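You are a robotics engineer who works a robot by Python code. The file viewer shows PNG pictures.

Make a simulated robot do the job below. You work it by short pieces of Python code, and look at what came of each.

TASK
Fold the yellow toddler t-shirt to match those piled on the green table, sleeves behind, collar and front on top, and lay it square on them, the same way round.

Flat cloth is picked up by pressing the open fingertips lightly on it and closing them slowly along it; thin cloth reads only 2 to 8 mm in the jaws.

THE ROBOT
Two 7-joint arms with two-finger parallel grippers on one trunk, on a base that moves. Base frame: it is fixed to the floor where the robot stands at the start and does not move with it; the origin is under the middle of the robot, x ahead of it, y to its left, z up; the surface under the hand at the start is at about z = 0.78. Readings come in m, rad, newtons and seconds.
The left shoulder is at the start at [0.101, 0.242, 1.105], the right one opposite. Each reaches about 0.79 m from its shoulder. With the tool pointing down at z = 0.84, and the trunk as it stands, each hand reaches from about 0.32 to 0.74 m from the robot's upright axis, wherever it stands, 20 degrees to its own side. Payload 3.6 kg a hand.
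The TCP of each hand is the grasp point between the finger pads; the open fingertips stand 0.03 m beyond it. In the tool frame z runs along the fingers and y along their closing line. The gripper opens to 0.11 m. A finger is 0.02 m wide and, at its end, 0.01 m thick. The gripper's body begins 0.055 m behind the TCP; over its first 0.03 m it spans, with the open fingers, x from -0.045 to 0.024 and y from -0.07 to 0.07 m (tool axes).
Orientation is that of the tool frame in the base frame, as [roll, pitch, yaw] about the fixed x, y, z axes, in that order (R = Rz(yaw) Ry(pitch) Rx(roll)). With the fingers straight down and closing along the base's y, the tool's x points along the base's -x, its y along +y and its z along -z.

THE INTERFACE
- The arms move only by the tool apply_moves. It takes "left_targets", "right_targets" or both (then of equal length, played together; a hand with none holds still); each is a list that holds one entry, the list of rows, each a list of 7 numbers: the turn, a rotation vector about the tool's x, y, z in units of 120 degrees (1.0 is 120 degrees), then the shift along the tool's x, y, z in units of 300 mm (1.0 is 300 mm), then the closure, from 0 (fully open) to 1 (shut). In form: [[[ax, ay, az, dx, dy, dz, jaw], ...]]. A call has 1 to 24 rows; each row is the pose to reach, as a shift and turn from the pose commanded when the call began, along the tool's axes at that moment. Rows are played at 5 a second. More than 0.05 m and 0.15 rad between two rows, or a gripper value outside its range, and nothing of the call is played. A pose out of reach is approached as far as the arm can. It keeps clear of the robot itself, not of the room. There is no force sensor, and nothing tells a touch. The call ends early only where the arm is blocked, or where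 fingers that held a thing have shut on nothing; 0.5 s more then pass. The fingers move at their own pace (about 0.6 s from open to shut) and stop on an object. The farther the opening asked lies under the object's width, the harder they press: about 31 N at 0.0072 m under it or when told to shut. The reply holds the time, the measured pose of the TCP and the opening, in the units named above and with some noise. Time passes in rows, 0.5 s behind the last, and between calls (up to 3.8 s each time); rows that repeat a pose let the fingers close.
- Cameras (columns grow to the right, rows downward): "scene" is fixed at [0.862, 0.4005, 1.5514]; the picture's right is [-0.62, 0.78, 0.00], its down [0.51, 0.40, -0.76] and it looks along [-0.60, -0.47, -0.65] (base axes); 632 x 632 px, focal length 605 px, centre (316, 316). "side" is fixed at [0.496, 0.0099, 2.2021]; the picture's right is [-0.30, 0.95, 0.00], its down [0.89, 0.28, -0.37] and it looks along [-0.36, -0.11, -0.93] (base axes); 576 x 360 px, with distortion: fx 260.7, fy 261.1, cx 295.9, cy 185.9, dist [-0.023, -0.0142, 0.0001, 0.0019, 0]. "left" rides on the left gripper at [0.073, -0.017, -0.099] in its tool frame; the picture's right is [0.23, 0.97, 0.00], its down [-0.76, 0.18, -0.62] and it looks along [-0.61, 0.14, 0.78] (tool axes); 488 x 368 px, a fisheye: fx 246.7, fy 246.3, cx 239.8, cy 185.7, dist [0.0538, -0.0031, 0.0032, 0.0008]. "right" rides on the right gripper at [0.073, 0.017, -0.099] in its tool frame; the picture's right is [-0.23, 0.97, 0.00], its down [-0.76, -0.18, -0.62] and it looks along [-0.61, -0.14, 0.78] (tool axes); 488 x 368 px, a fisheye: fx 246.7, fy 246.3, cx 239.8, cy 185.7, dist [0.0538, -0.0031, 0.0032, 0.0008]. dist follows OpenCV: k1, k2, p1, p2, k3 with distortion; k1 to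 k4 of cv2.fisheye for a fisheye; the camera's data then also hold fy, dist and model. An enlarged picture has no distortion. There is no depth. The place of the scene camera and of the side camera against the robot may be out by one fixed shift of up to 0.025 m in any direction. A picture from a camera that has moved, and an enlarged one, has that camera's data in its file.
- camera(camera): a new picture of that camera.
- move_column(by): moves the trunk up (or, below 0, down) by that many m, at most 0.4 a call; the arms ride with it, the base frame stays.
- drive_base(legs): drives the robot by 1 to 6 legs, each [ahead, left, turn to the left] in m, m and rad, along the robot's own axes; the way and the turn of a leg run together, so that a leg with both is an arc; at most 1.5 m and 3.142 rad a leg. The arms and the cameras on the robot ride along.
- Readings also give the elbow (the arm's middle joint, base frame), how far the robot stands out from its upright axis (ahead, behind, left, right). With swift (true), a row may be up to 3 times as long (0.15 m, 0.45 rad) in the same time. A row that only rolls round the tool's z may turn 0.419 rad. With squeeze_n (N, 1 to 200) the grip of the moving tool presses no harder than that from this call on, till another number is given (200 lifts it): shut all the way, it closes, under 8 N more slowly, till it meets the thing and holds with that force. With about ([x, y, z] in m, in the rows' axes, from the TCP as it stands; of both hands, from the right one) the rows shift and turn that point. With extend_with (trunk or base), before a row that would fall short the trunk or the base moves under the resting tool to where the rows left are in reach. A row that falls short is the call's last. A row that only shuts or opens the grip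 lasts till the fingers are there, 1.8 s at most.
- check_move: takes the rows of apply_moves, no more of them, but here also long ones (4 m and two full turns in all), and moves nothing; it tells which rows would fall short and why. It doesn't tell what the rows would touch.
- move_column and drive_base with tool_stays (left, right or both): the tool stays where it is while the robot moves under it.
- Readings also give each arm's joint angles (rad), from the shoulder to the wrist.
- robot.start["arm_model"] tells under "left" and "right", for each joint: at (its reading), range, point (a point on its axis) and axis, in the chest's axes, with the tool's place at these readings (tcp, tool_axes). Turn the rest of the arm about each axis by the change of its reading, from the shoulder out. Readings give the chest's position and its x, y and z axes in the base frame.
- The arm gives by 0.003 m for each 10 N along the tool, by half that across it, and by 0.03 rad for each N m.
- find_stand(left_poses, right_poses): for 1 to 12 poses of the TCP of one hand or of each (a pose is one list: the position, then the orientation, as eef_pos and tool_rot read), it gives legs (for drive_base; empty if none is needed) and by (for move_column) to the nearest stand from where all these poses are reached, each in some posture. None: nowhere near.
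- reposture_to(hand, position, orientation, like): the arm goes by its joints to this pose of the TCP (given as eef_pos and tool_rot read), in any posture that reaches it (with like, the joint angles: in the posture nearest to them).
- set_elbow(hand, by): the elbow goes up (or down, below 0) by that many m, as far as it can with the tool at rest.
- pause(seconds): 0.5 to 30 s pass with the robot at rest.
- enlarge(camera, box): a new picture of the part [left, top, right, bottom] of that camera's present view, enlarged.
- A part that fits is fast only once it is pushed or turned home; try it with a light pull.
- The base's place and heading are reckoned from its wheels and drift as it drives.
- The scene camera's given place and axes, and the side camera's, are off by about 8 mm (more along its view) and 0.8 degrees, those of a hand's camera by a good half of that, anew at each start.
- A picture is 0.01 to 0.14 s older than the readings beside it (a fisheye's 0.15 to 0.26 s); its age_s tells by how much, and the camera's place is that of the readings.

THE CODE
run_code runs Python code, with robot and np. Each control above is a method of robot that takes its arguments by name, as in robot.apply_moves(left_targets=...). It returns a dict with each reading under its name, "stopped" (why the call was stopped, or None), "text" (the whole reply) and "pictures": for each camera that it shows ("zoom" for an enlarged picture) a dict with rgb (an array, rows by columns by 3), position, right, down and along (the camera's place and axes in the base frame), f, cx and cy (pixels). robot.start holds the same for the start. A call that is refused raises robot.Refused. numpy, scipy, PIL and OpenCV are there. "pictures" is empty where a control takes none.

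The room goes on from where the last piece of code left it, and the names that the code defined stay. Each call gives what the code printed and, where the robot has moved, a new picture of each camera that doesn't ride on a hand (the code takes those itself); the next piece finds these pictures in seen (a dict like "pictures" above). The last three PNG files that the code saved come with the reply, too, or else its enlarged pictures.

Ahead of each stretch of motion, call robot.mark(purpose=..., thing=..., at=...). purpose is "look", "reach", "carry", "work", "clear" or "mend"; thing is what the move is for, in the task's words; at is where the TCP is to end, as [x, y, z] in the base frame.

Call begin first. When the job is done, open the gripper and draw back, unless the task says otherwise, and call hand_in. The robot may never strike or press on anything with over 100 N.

Request:
begin()

```text
The code runs in /workdir/runs/start0.
time: 0.0
left_eef_pos: [0.3895, 0.1452, 1.1034]
left_tool_rot: [-3.136, -0.002, -3.135]
left_grip_width: 0.11
left_joint angles: [2.48, 0.702, -1.691, 2.068, 2.826, -1.965, 2.0]
left_elbow: [0.302, 0.421, 1.2649]
right_eef_pos: [0.376, -0.1657, 1.0691]
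right_tool_rot: [3.14, -0.007, 3.133]
right_grip_width: 0.11
right_joint angles: [2.224, 0.796, -1.475, 2.199, -1.81, 2.112, -2.405]
right_elbow: [0.3171, -0.444, 1.207]
trunk travel left (down, up): [-0.223, 0.54]
robot x, y, heading: [0.0022, 0.0012, -0.0]
stands out: [0.44, 0.27, 0.48, 0.51]
chest position: [0.0817, -0.0001, 1.1096]
chest axes: [[0.9742, 0.0, -0.2257], [0.0, 1.0, 0.0], [0.2257, 0.0, 0.9742]]
at 0 s; pictures: scene, side
```

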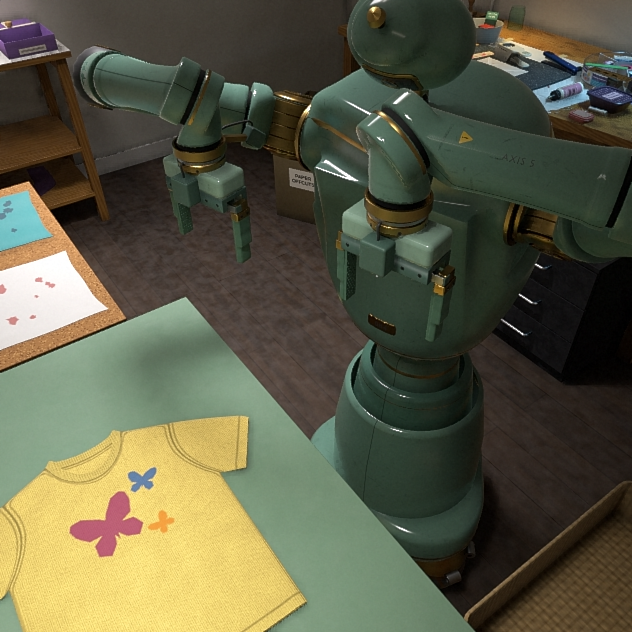

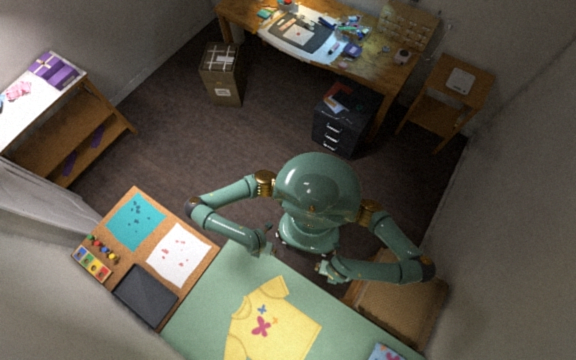

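```python
from PIL import Image
import json
print({k:v for k,v in robot.start.items() if k not in('pictures','text')})
for c in ['left','right']:
    r=robot.camera(camera=c); p=r['pictures'][c]
    print({k:v for k,v in p.items() if k!='rgb'})
    Image.fromarray(p['rgb']).resize((976,736),Image.LANCZOS).save(c+'.png')
r=robot.enlarge(camera='side',box=[180,200,460,360]); p=r['pictures']['zoom']
print({k:v for k,v in p.items() if k!='rgb'},p['rgb'].shape)
Image.fromarray(p['rgb']).save('z.png')
```

```text
{'stopped': None, 'time': 0.0, 'left_eef_pos': [0.3895, 0.1452, 1.1034], 'left_tool_rot': [-3.136, -0.002, -3.135], 'left_grip_width': 0.11, 'left_joint angles': [2.48, 0.702, -1.691, 2.068, 2.826, -1.965, 2.0], 'left_elbow': [0.302, 0.421, 1.2649], 'right_eef_pos': [0.376, -0.1657, 1.0691], 'right_tool_rot': [3.14, -0.007, 3.133], 'right_grip_width': 0.11, 'right_joint angles': [2.224, 0.796, -1.475, 2.199, -1.81, 2.112, -2.405], 'right_elbow': [0.3171, -0.444, 1.207], 'trunk travel left (down, up)': [-0.223, 0.54], 'robot x, y, heading': [0.0022, 0.0012, -0.0], 'stands out': [0.44, 0.27, 0.48, 0.51], 'chest position': [0.0817, -0.0001, 1.1096], 'chest axes': [[0.9742, 0.0, -0.2257], [0.0, 1.0, 0.0], [0.2257, 0.0, 0.9742]], 'arm_model': {'left': {'at': [2.47994, 0.70092, -1.69087, 2.06856, 2.82534, -1.96594, 1.9998], 'range': [[-1.15192, 2.96706], [-0.40143, 2.56563], [-2.56563, 2.56563], [0.03491, 2.51327], [-2.86234, 2.86234], [-2.86234, 2.86234], [-3.00197, 3.00197]], 'point': [[0.0193, 0.1737, 0.0002], [0.0193, 0.2417, 0.0002], [0.0632, 0.3021, 0.0566], [0.1799, 0.4208, 0.2009], [0.2176, 0.337, 0.2309], [0.2576, 0.1461, 0.2488], [0.27, 0.1459, 0.1952]], 'axis': [[0.0, -1.0, 0.0], [-0.7893, 0.0, 0.614], [-0.4692, -0.645, -0.6032], [0.7362, 0.0915, -0.6705], [-0.2045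, 0.9746, -0.0915], [-0.8819, 0.3571, 0.3078], [-0.2251, 0.0048, 0.9743]], 'slides': [False, False, False, False, False, False, False], 'tcp': [0.3004, 0.1452, 0.0637], 'tool_axes': [[-0.9743, -0.007, -0.2251], [-0.0057, 1.0, -0.0062], [0.2251, -0.0048, -0.9743]]}, 'right': {'at': [2.22355, 0.7957, -1.4755, 2.19894, -1.80921, 2.11237, -2.40524], 'range': [[-1.15192, 2.96706], [-0.40143, 2.56563], [-2.56563, 2.56563], [0.03491, 2.51327], [-2.86234, 2.86234], [-2.86234, 2.86234], [-3.00197, 3.00197]], 'point': [[0.0193, -0.1737, 0.0002], [0.0193, -0.2417, 0.0002], [0.0713, -0.3086, 0.04], [0.2075, -0.4443, 0.1477], [0.237, -0.3585, 0.1812], [0.2533, -0.166, 0.2127], [0.2654, -0.1658, 0.1591]], 'axis': [[0.0, -1.0, 0.0], [0.6078, 0.0, -0.7941], [0.5557, -0.7144, 0.4253], [-0.659, -0.0666, 0.7492], [0.0835, 0.9834, 0.1609], [-0.4524, 0.6474, -0.6134], [0.2201, 0.0022, -0.9755]], 'slides': [False, False, False, False, False, False, False], 'tcp': [0.2951, -0.1655, 0.0274], 'tool_axes': [[-0.9754, 0.008, -0.2201], [0.0073, 1.0, 0.0039], [0.2201, 0.0022, -0.9755]]}}}
{'position': array([0.3158, 0.128 , 1.2023]), 'right': array([-0.234 ,  0.9722, -0.0051]), 'down': array([0.7602, 0.1862, 0.6224]), 'along': array([ 0.6061,  0.1417, -0.7827]), 'f': 246.7, 'cx': 239.8, 'cy': 185.7, 'fy': 246.3, 'dist': array([ 0.0538, -0.0031,  0.0032,  0.0008]), 'model': 'fisheye', 'age_s': 0.217}
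{'position': array([ 0.3034, -0.1477,  1.1684]), 'right': array([2.35e-01, 9.72e-01, 7.00e-04]), 'down': array([ 0.7632, -0.1849,  0.6192]), 'along': array([ 0.602 , -0.1449, -0.7852]), 'f': 246.7, 'cx': 239.8, 'cy': 185.7, 'fy': 246.3, 'dist': array([ 0.0538, -0.0031,  0.0032,  0.0008]), 'model': 'fisheye', 'age_s': 0.227}
{'position': array([0.496 , 0.0099, 2.2021]), 'right': array([-0.2981,  0.9545,  0.    ]), 'down': array([ 0.885 ,  0.2764, -0.3746]), 'along': array([-0.3576, -0.1117, -0.9272]), 'f': 522.2, 'cx': 238.4, 'cy': -14.3, 'age_s': 0.11} (358, 576, 3)
at 0 s; pictures: left.png, right.png, z.png
```

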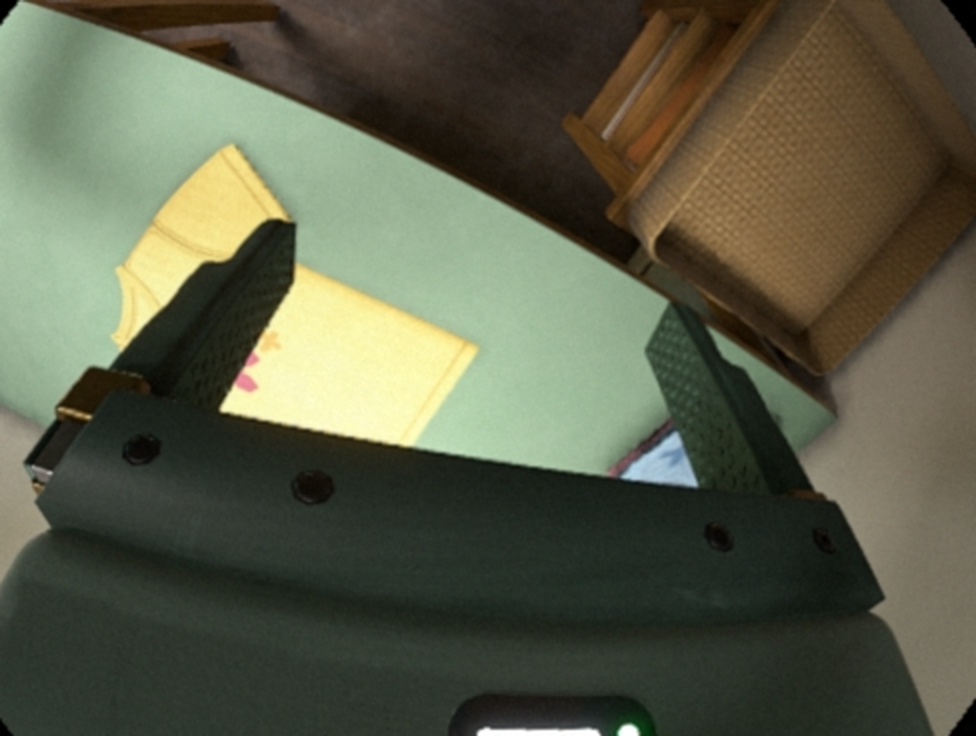

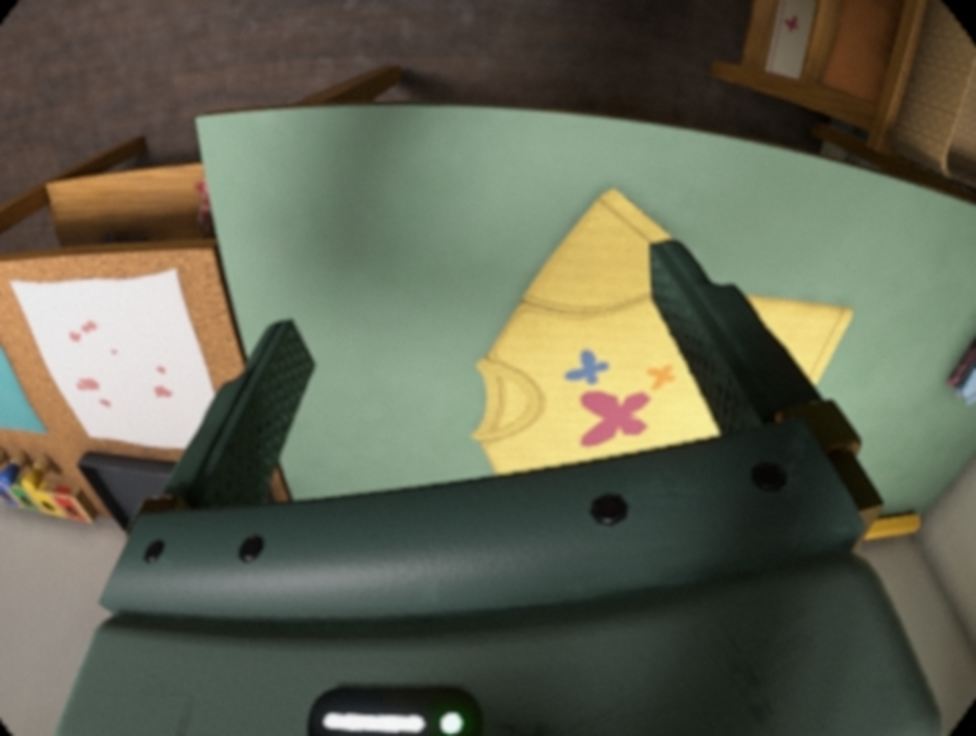

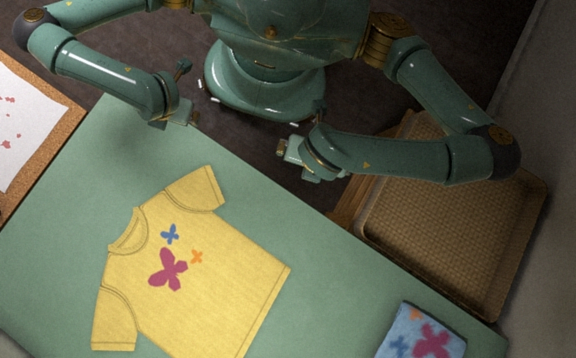

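```python
import cv2
from scipy.spatial.transform import Rotation as Rot
def proj(p,P):
    P=np.asarray(P,float); d=P-np.asarray(p['position'])
    x=d@np.asarray(p['right']); y=d@np.asarray(p['down']); z=d@np.asarray(p['along'])
    fx=p['f']; fy=p.get('fy',fx)
    if p.get('model')=='fisheye':
        r=np.hypot(x,y); th=np.arctan2(r,z); k=p['dist']
        td=th*(1+k[0]*th**2+k[1]*th**4+k[2]*th**6+k[3]*th**8)
        s=td/np.maximum(r,1e-9); u=fx*x*s+p['cx']; v=fy*y*s+p['cy']
        bad=th>1.5
    else:
        a=x/z;b=y/z
        if 'dist' in p:
            k1,k2,p1,p2,k3=p['dist']; r2=a*a+b*b; g=1+k1*r2+k2*r2**2+k3*r2**3
            a,b=a*g+2*p1*a*b+p2*(r2+2*a*a), b*g+p1*(r2+2*b*b)+2*p2*a*b
        u=fx*a+p['cx']; v=fy*b+p['cy']; bad=z<=0
    return np.where(bad,-1e4,u),np.where(bad,-1e4,v)
def ray(p,u,v):
    fx=p['f']; fy=p.get('fy',fx)
    K=np.array([[fx,0,p['cx']],[0,fy,p['cy']],[0,0,1.]])
    pt=np.array([[[u,v]]],float)
    if p.get('model')=='fisheye': a,b=cv2.fisheye.undistortPoints(pt,K,np.array(p['dist'],float))[0,0]
    elif 'dist' in p: a,b=cv2.undistortPoints(pt,K,np.array(p['dist'],float))[0,0]
    else: a,b=(u-p['cx'])/fx,(v-p['cy'])/fy
    d=a*np.asarray(p['right'])+b*np.asarray(p['down'])+np.asarray(p['along'])
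    return d/np.linalg.norm(d)
def hit(p,u,v,z=0.78):
    d=ray(p,u,v); o=np.asarray(p['position']); return o+d*(z-o[2])/d[2]
def ortho(p,x0,x1,y0,y1,z=0.78,res=0.001,grid=0.1):
    # picture up = +x, picture left = +y
    xs=np.arange(x1,x0,-res); ys=np.arange(y1,y0,-res)
    X,Y=np.meshgrid(xs,ys,indexing='ij'); P=np.stack([X,Y,np.full_like(X,z)],-1)
    u,v=proj(p,P)
    im=cv2.remap(np.ascontiguousarray(p['rgb']),u.astype('f4'),v.astype('f4'),cv2.INTER_CUBIC)
    if grid:
        ov=im.copy()
        for x in np.arange(np.ceil(x0/grid)*grid,x1,grid):
            r=int(round((x1-x)/res)); cv2.line(ov,(0,r),(im.shape[1],r),(255,255,255),1); cv2.putText(im,'%.2f'%x,(2,r-2),0,0.4,(255,0,0),1);cv2.putText(ov,'%.2f'%x,(2,r-2),0,0.4,(255,0,0),1)
        for y in np.arange(np.ceil(y0/grid)*grid,y1,grid):
            c=int(round((y1-y)/res)); cv2.line(ov,(c,0),(c,im.shape[0]),(255,255,255),1); cv2.putText(im,'%.2f'%y,(c+2,12),0,0.4,(255,0,0),1);cv2.putText(ov,'%.2f'%y,(c+2,12),0,0.4,(255,0,0),1)
        im=cv2.addWeighted(ov,0.35,im,0.65,0)
    return im
def save(n,im): Image.fromarray(im).save(n)
S0=robot.start['pictures']
L0=robot.camera(camera='left')['pictures']['left']; R0=robot.camera(camera='right')['pictures']['right']
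zs=robot.enlarge(camera='side',box=[150,220,450,360])['pictures']['zoom']
save('a.png',ortho(zs,0.0,1.1,-0.5,0.9,res=0.0014))
save('b.png',ortho(S0['scene'],0.0,1.1,-0.5,0.9,res=0.0014))
save('c.png',ortho(R0,0.0,1.1,-0.5,0.9,res=0.0014))
```

```text
at 0 s; pictures: a.png, b.png, c.png
```

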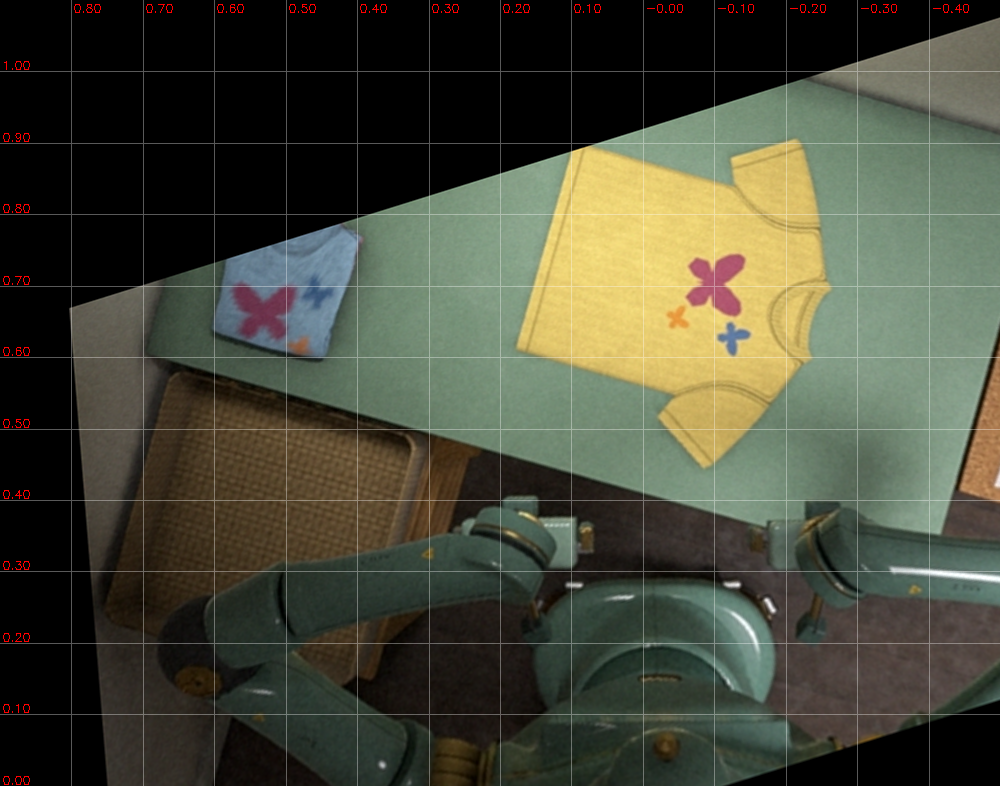

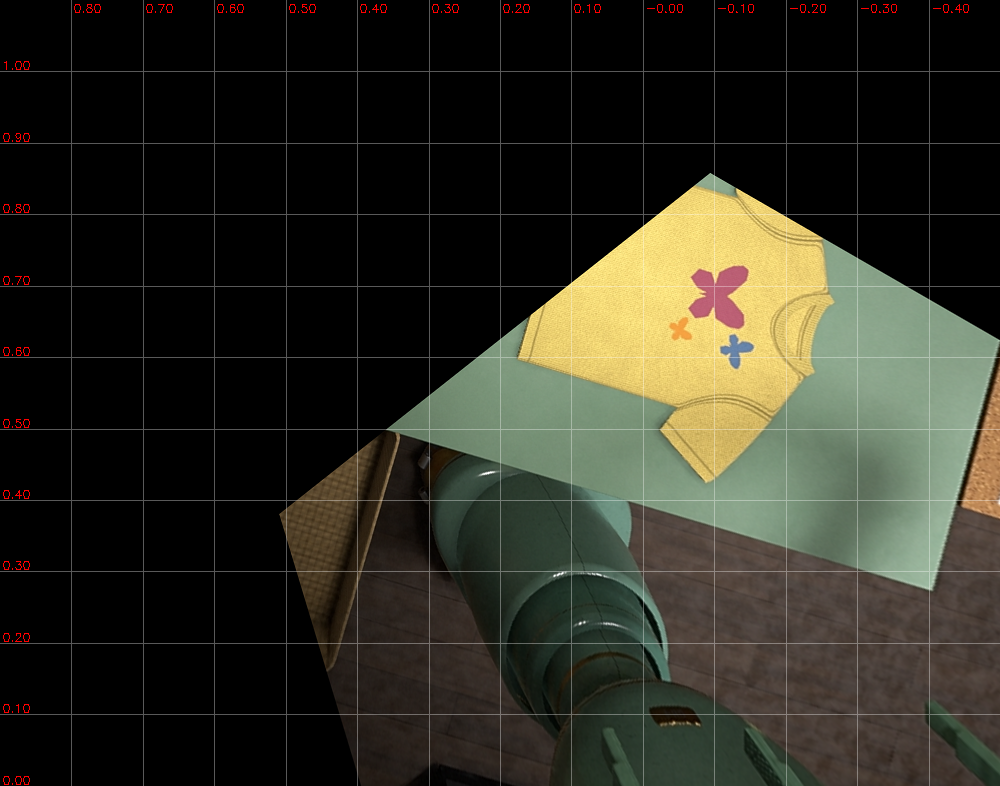

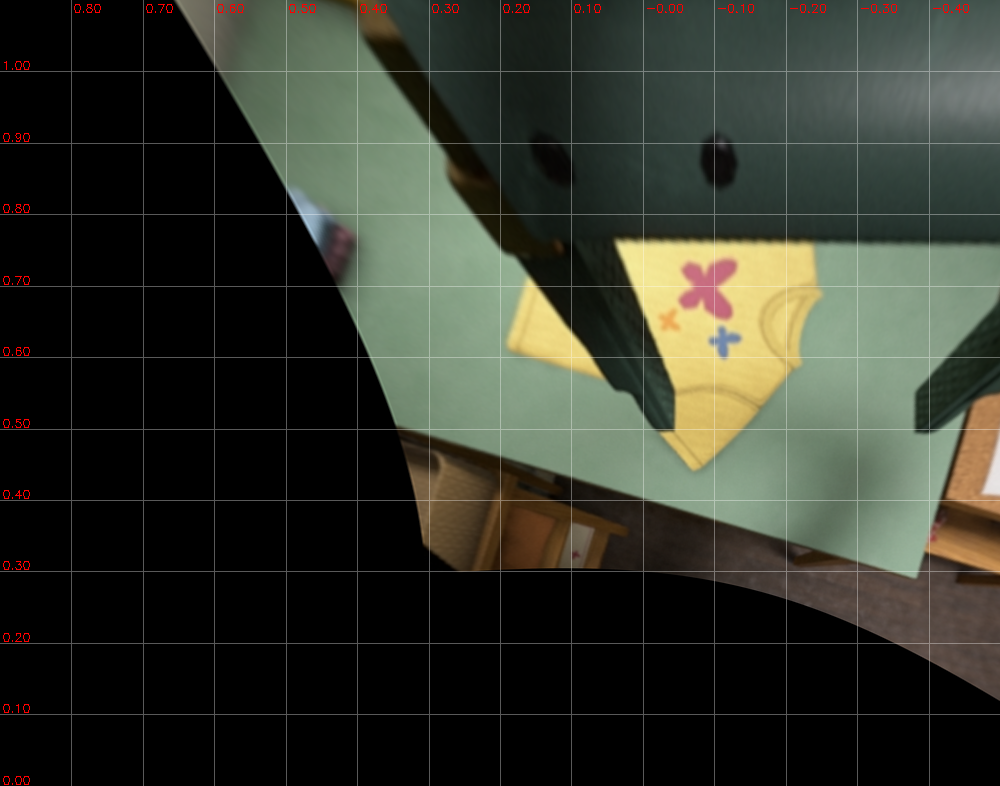

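```python
z1=robot.enlarge(camera='side',box=[355,315,435,360])['pictures']['zoom']
save('a.png',z1['rgb'])
z2=robot.enlarge(camera='side',box=[250,180,500,360])['pictures']['zoom']
save('b.png',z2['rgb'])
save('c.png',ortho(L0,0.0,1.1,-0.3,1.1,res=0.0014))
```

```text
at 0 s; pictures: a.png, b.png, c.png
```

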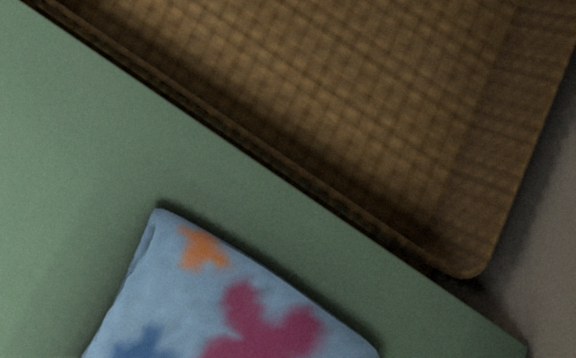

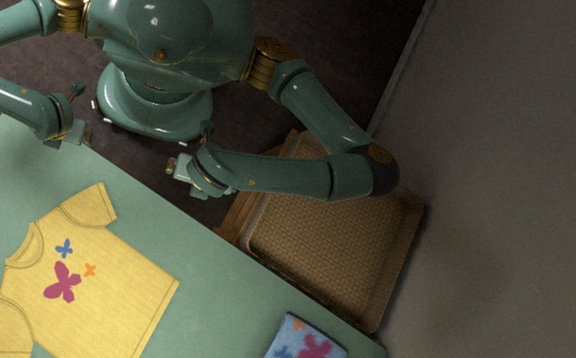

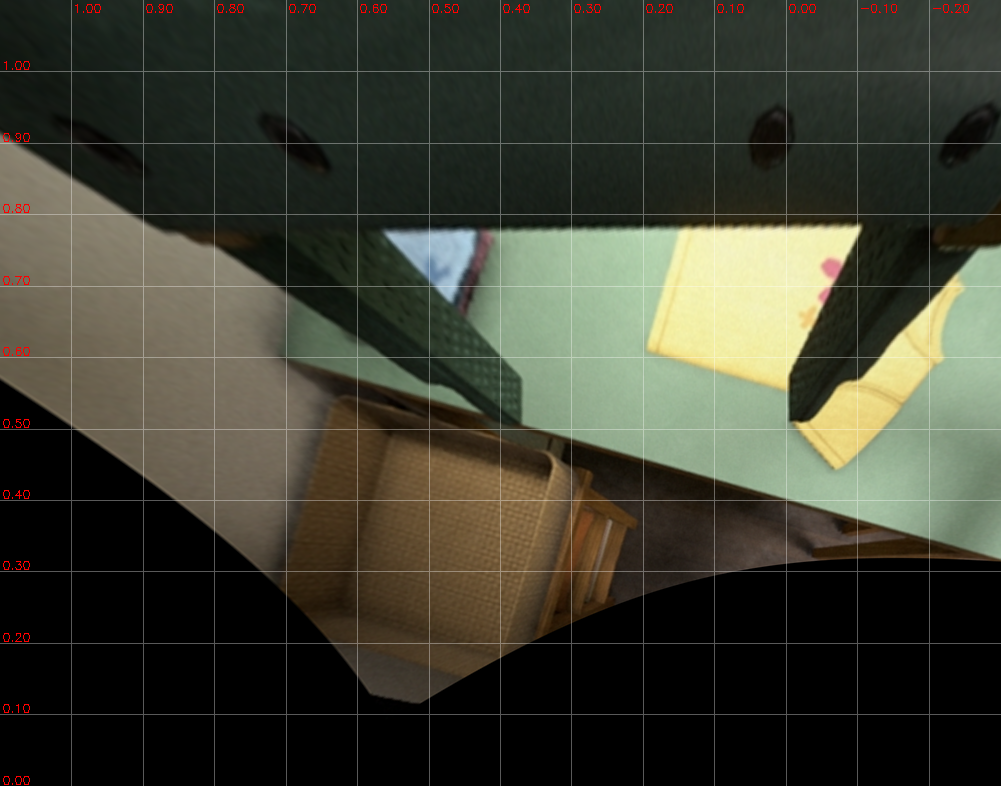

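```python
for n,b in zip('abc',[[30,410,150,530],[200,520,312,632],[150,390,270,510]]):
    save(n+'.png',robot.enlarge(camera='scene',box=b)['pictures']['zoom']['rgb'])
```

```text
at 0 s; pictures: a.png, b.png, c.png
```

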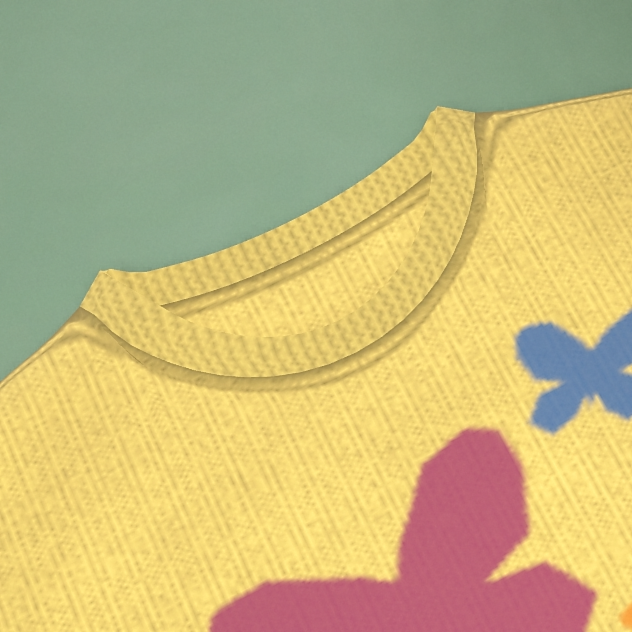

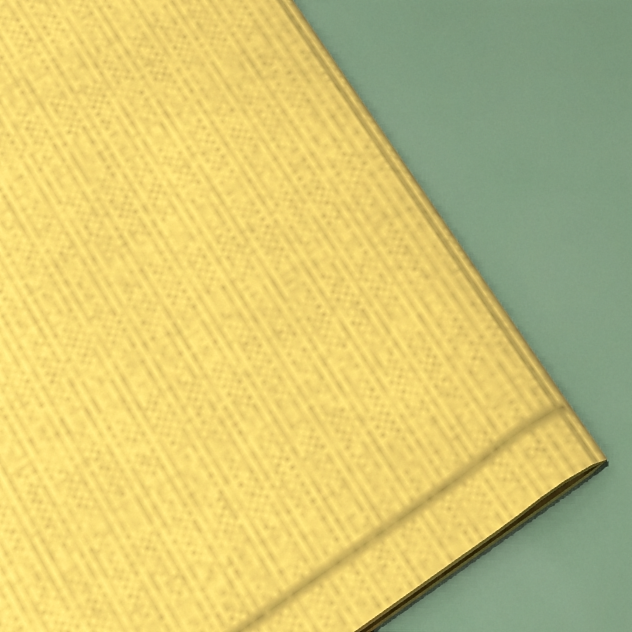

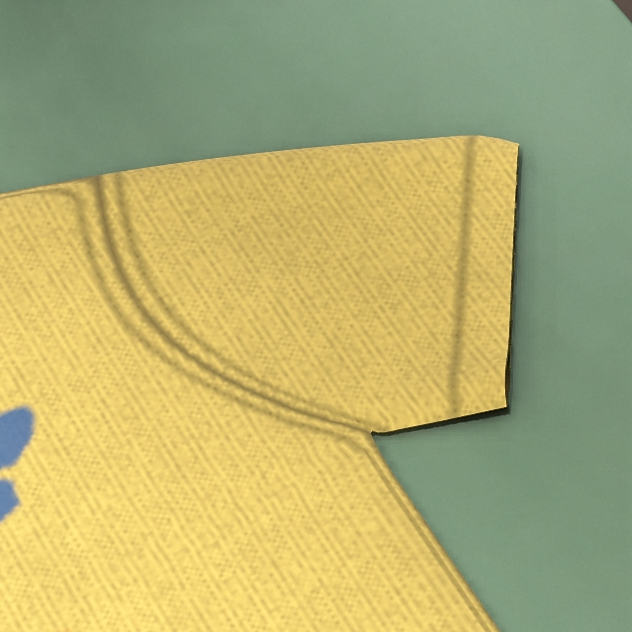

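```python
TH=np.radians(-15.7)
U=np.array([np.cos(TH),np.sin(TH),0]); V=np.array([-np.sin(TH),np.cos(TH),0]); Z=np.array([0,0,1.])
def W(u,v,z): return u*U+v*V+z*Z
def T(P): P=np.asarray(P); return np.array([P@U,P@V,P[2]])
def orthoT(p,u0,u1,v0,v1,z=0.78,res=0.001,grid=0.05):
    q=dict(p); M=np.array([U,V,Z])
    for k in['position','right','down','along']: q[k]=M@np.asarray(p[k])
    return ortho(q,u0,u1,v0,v1,z,res,grid)
def avg(cam,box,n=4):
    ps=[robot.enlarge(camera=cam,box=box)['pictures']['zoom'] for i in range(n)]
    p=dict(ps[0]); p['rgb']=np.mean([q['rgb'].astype(float) for q in ps],0).astype('u1'); return p
zA=avg('side',[210,265,362,360]); zP=avg('side',[350,312,426,360])
save('a.png',orthoT(zA,0.38,0.98,-0.15,0.45,res=0.0006))
save('b.png',orthoT(zP,0.38,0.72,0.5,0.85,z=0.82,res=0.0004))
save('c.png',orthoT(S0['scene'],0.38,0.98,-0.15,0.45,res=0.0006))
```

```text
at 0 s; pictures: a.png, b.png, c.png
```

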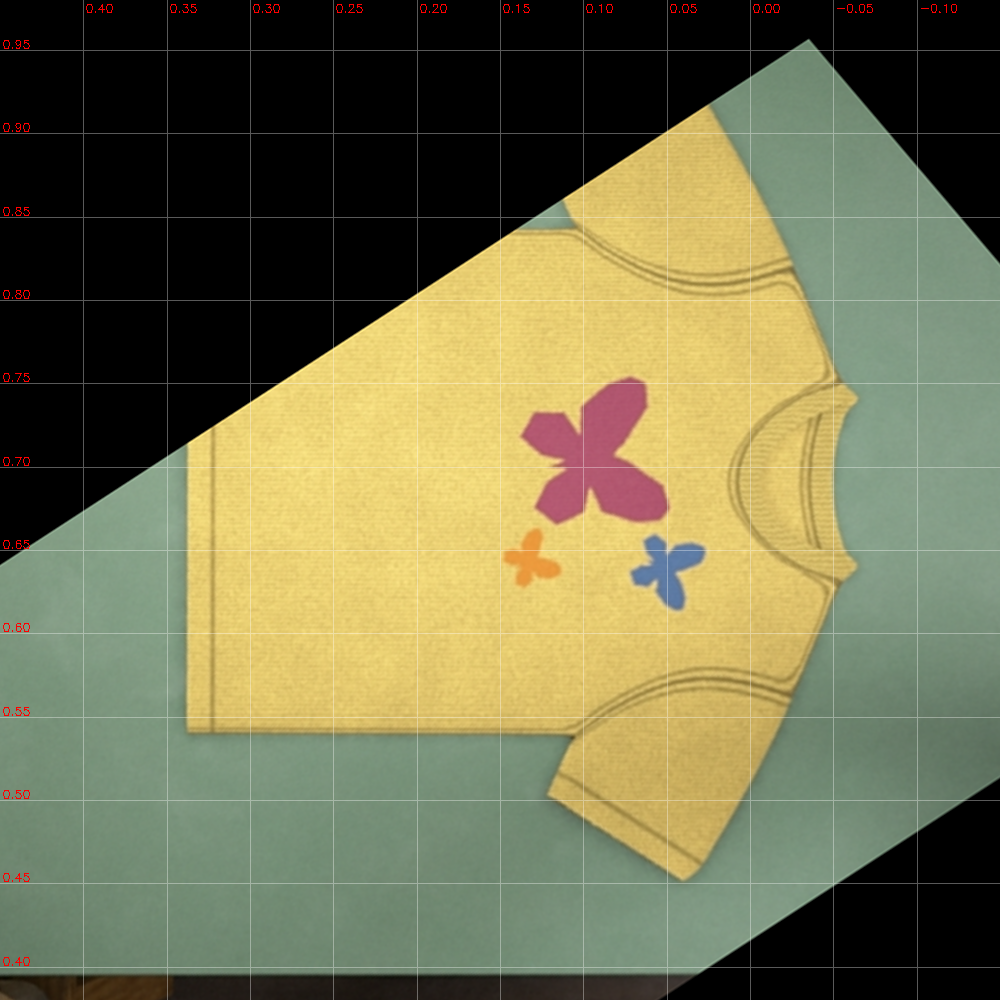

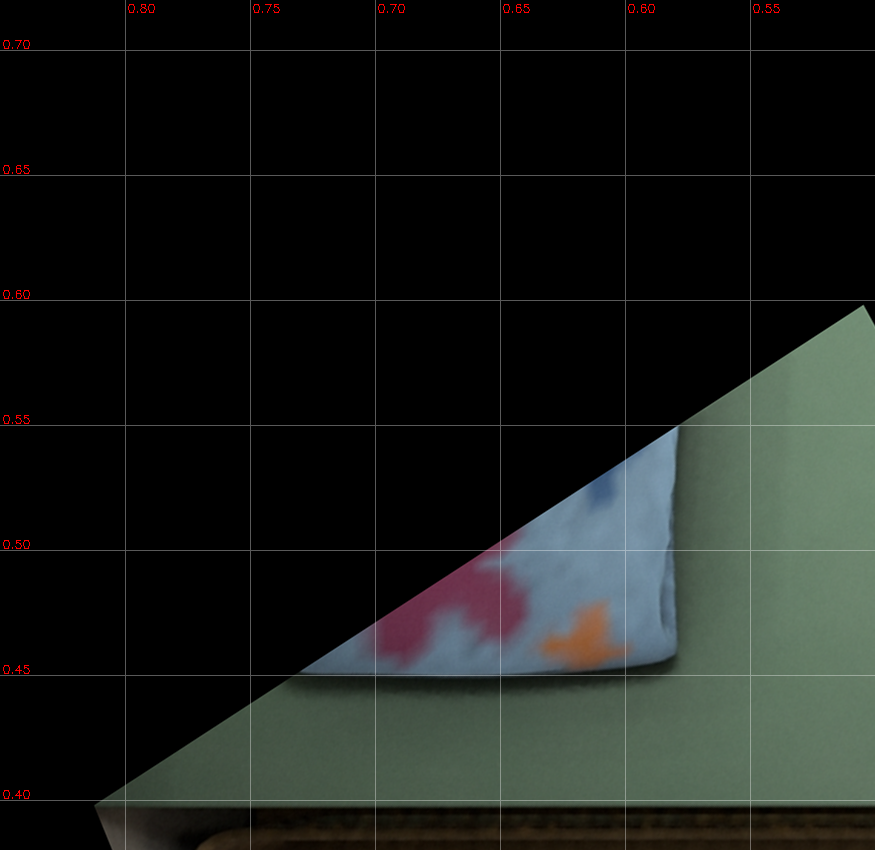

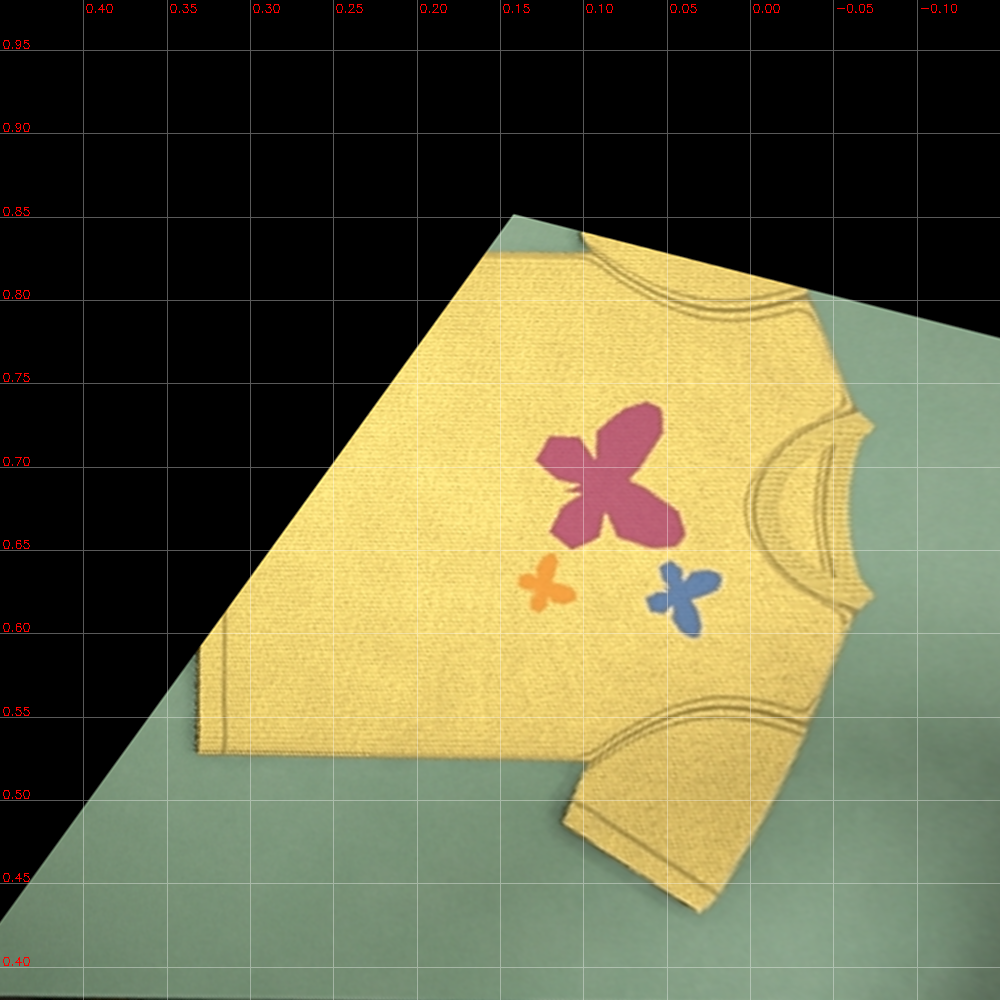

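```python
def avgc(cam,n=4):
    ps=[robot.camera(camera=cam)['pictures'][cam] for i in range(n)]
    p=dict(ps[0]); p['rgb']=np.mean([q['rgb'].astype(float) for q in ps],0).astype('u1')
    for k in['position','right','down','along']: p[k]=np.mean([q[k] for q in ps],0)
    return p
L0=avgc('left');R0=avgc('right');SD0=avgc('side',8)
zP=avg('side',[280,300,480,360])
save('a.png',orthoT(R0,0.38,0.98,-0.15,0.45,res=0.0006))
save('c.png',orthoT(L0,0.38,0.98,-0.15,0.45,res=0.0006))
save('b.png',np.hstack([orthoT(p,0.38,0.72,0.5,0.85,z=0.82,res=0.0007) for p in (zP,SD0,L0)]))
```

```text
at 0 s; pictures: a.png, c.png, b.png
```

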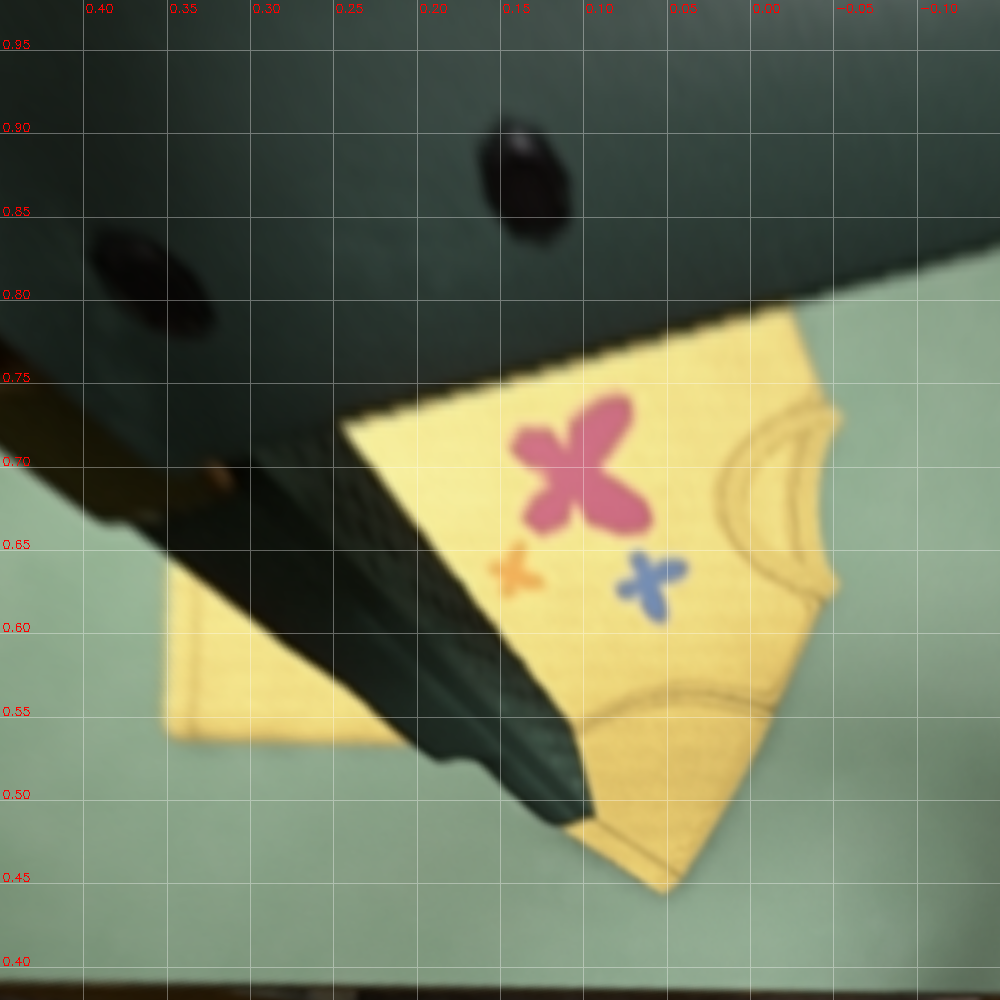

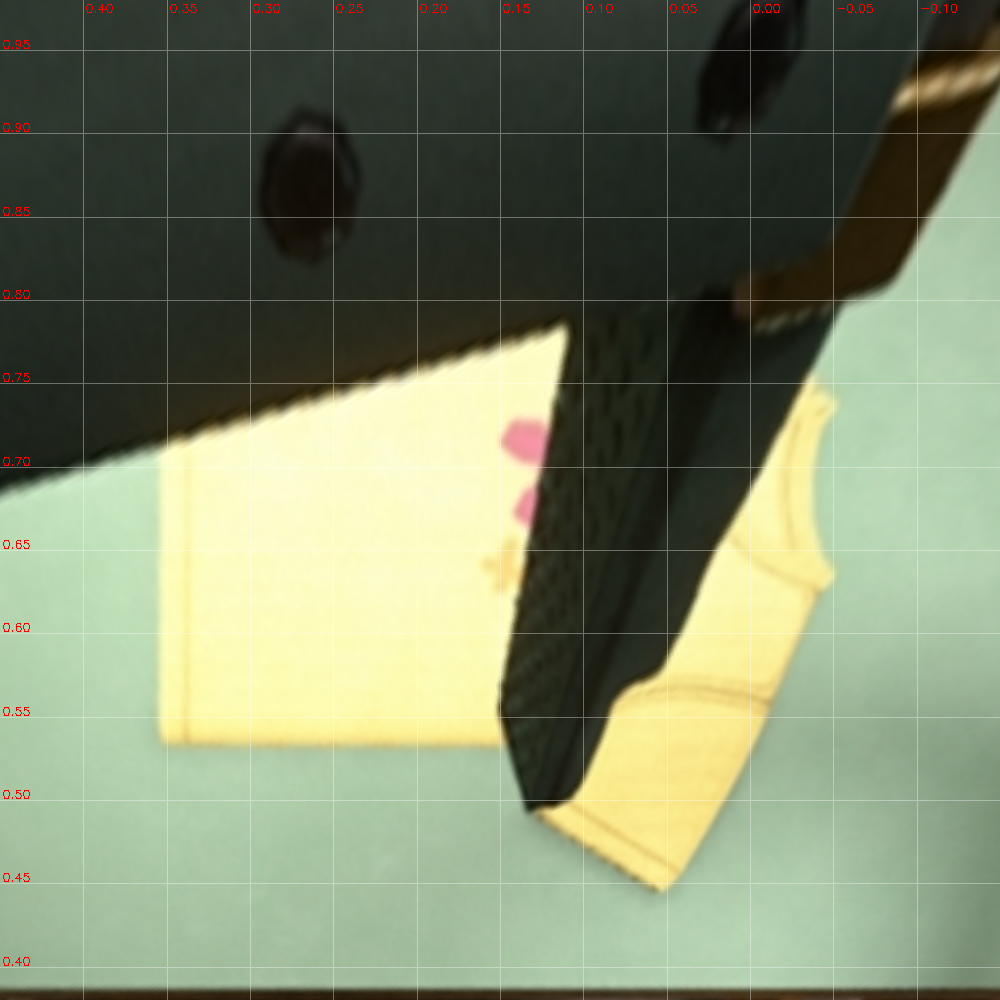

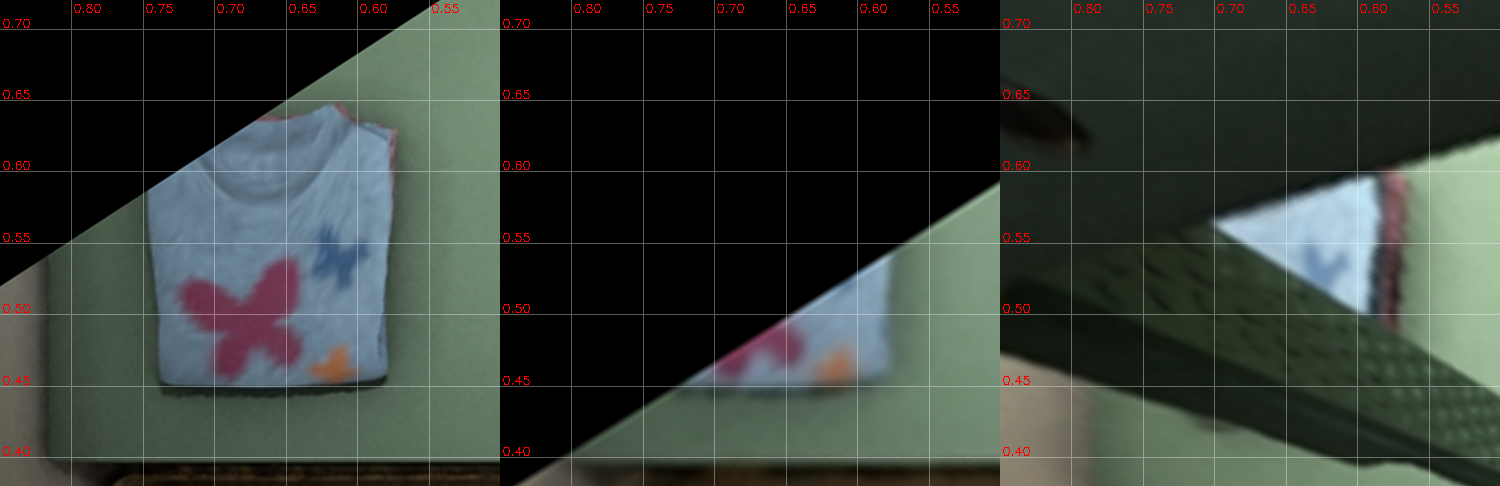

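```python
def tri(obs):
    A=np.zeros((3,3));b=np.zeros(3)
    for p,u,v in obs:
        d=ray(p,u,v);M=np.eye(3)-np.outer(d,d);A+=M;b+=M@np.asarray(p['position'])
    X=np.linalg.solve(A,b)
    return X,[np.linalg.norm(np.cross(X-np.asarray(p['position']),ray(p,u,v))) for p,u,v in obs]
for nm,obs in {'stand foot':[(L0,567/2,120/2),(R0,715/2,68/2)],'stand top':[(L0,612/2,215/2),(R0,875/2,148/2)],'table leg':[(L0,278/2,10/2),(R0,400/2,72/2)],
  'basket near-right far corner':[(L0,655/2,255/2),(z2,243,243)],'basket far left':[(L0,822/2,372/2),(z2,372,331)]}.items():
    X,e=tri(obs);print(nm,T(X).round(3),np.round(e,3))
zb=avg('side',[280,210,460,350],2); save('a.png',cv2.resize(zb['rgb'],None,fx=2,fy=2))
save('b.png',np.hstack([orthoT(SD0,-0.4,1.1,-0.6,1.0,z=z,res=0.002,grid=0.1) for z in (0.1,0.6)]))
```

```text
stand foot [0.344 0.476 0.014] [0.001 0.001]
stand top [0.382 0.464 0.599] [0.003 0.003]
table leg [ 0.416 -0.229  0.022] [0. 0.]
basket near-right far corner [0.365 0.437 0.782] [0.013 0.013]
basket far left [0.367 0.813 0.727] [0.006 0.006]
at 0 s; pictures: a.png, b.png
```

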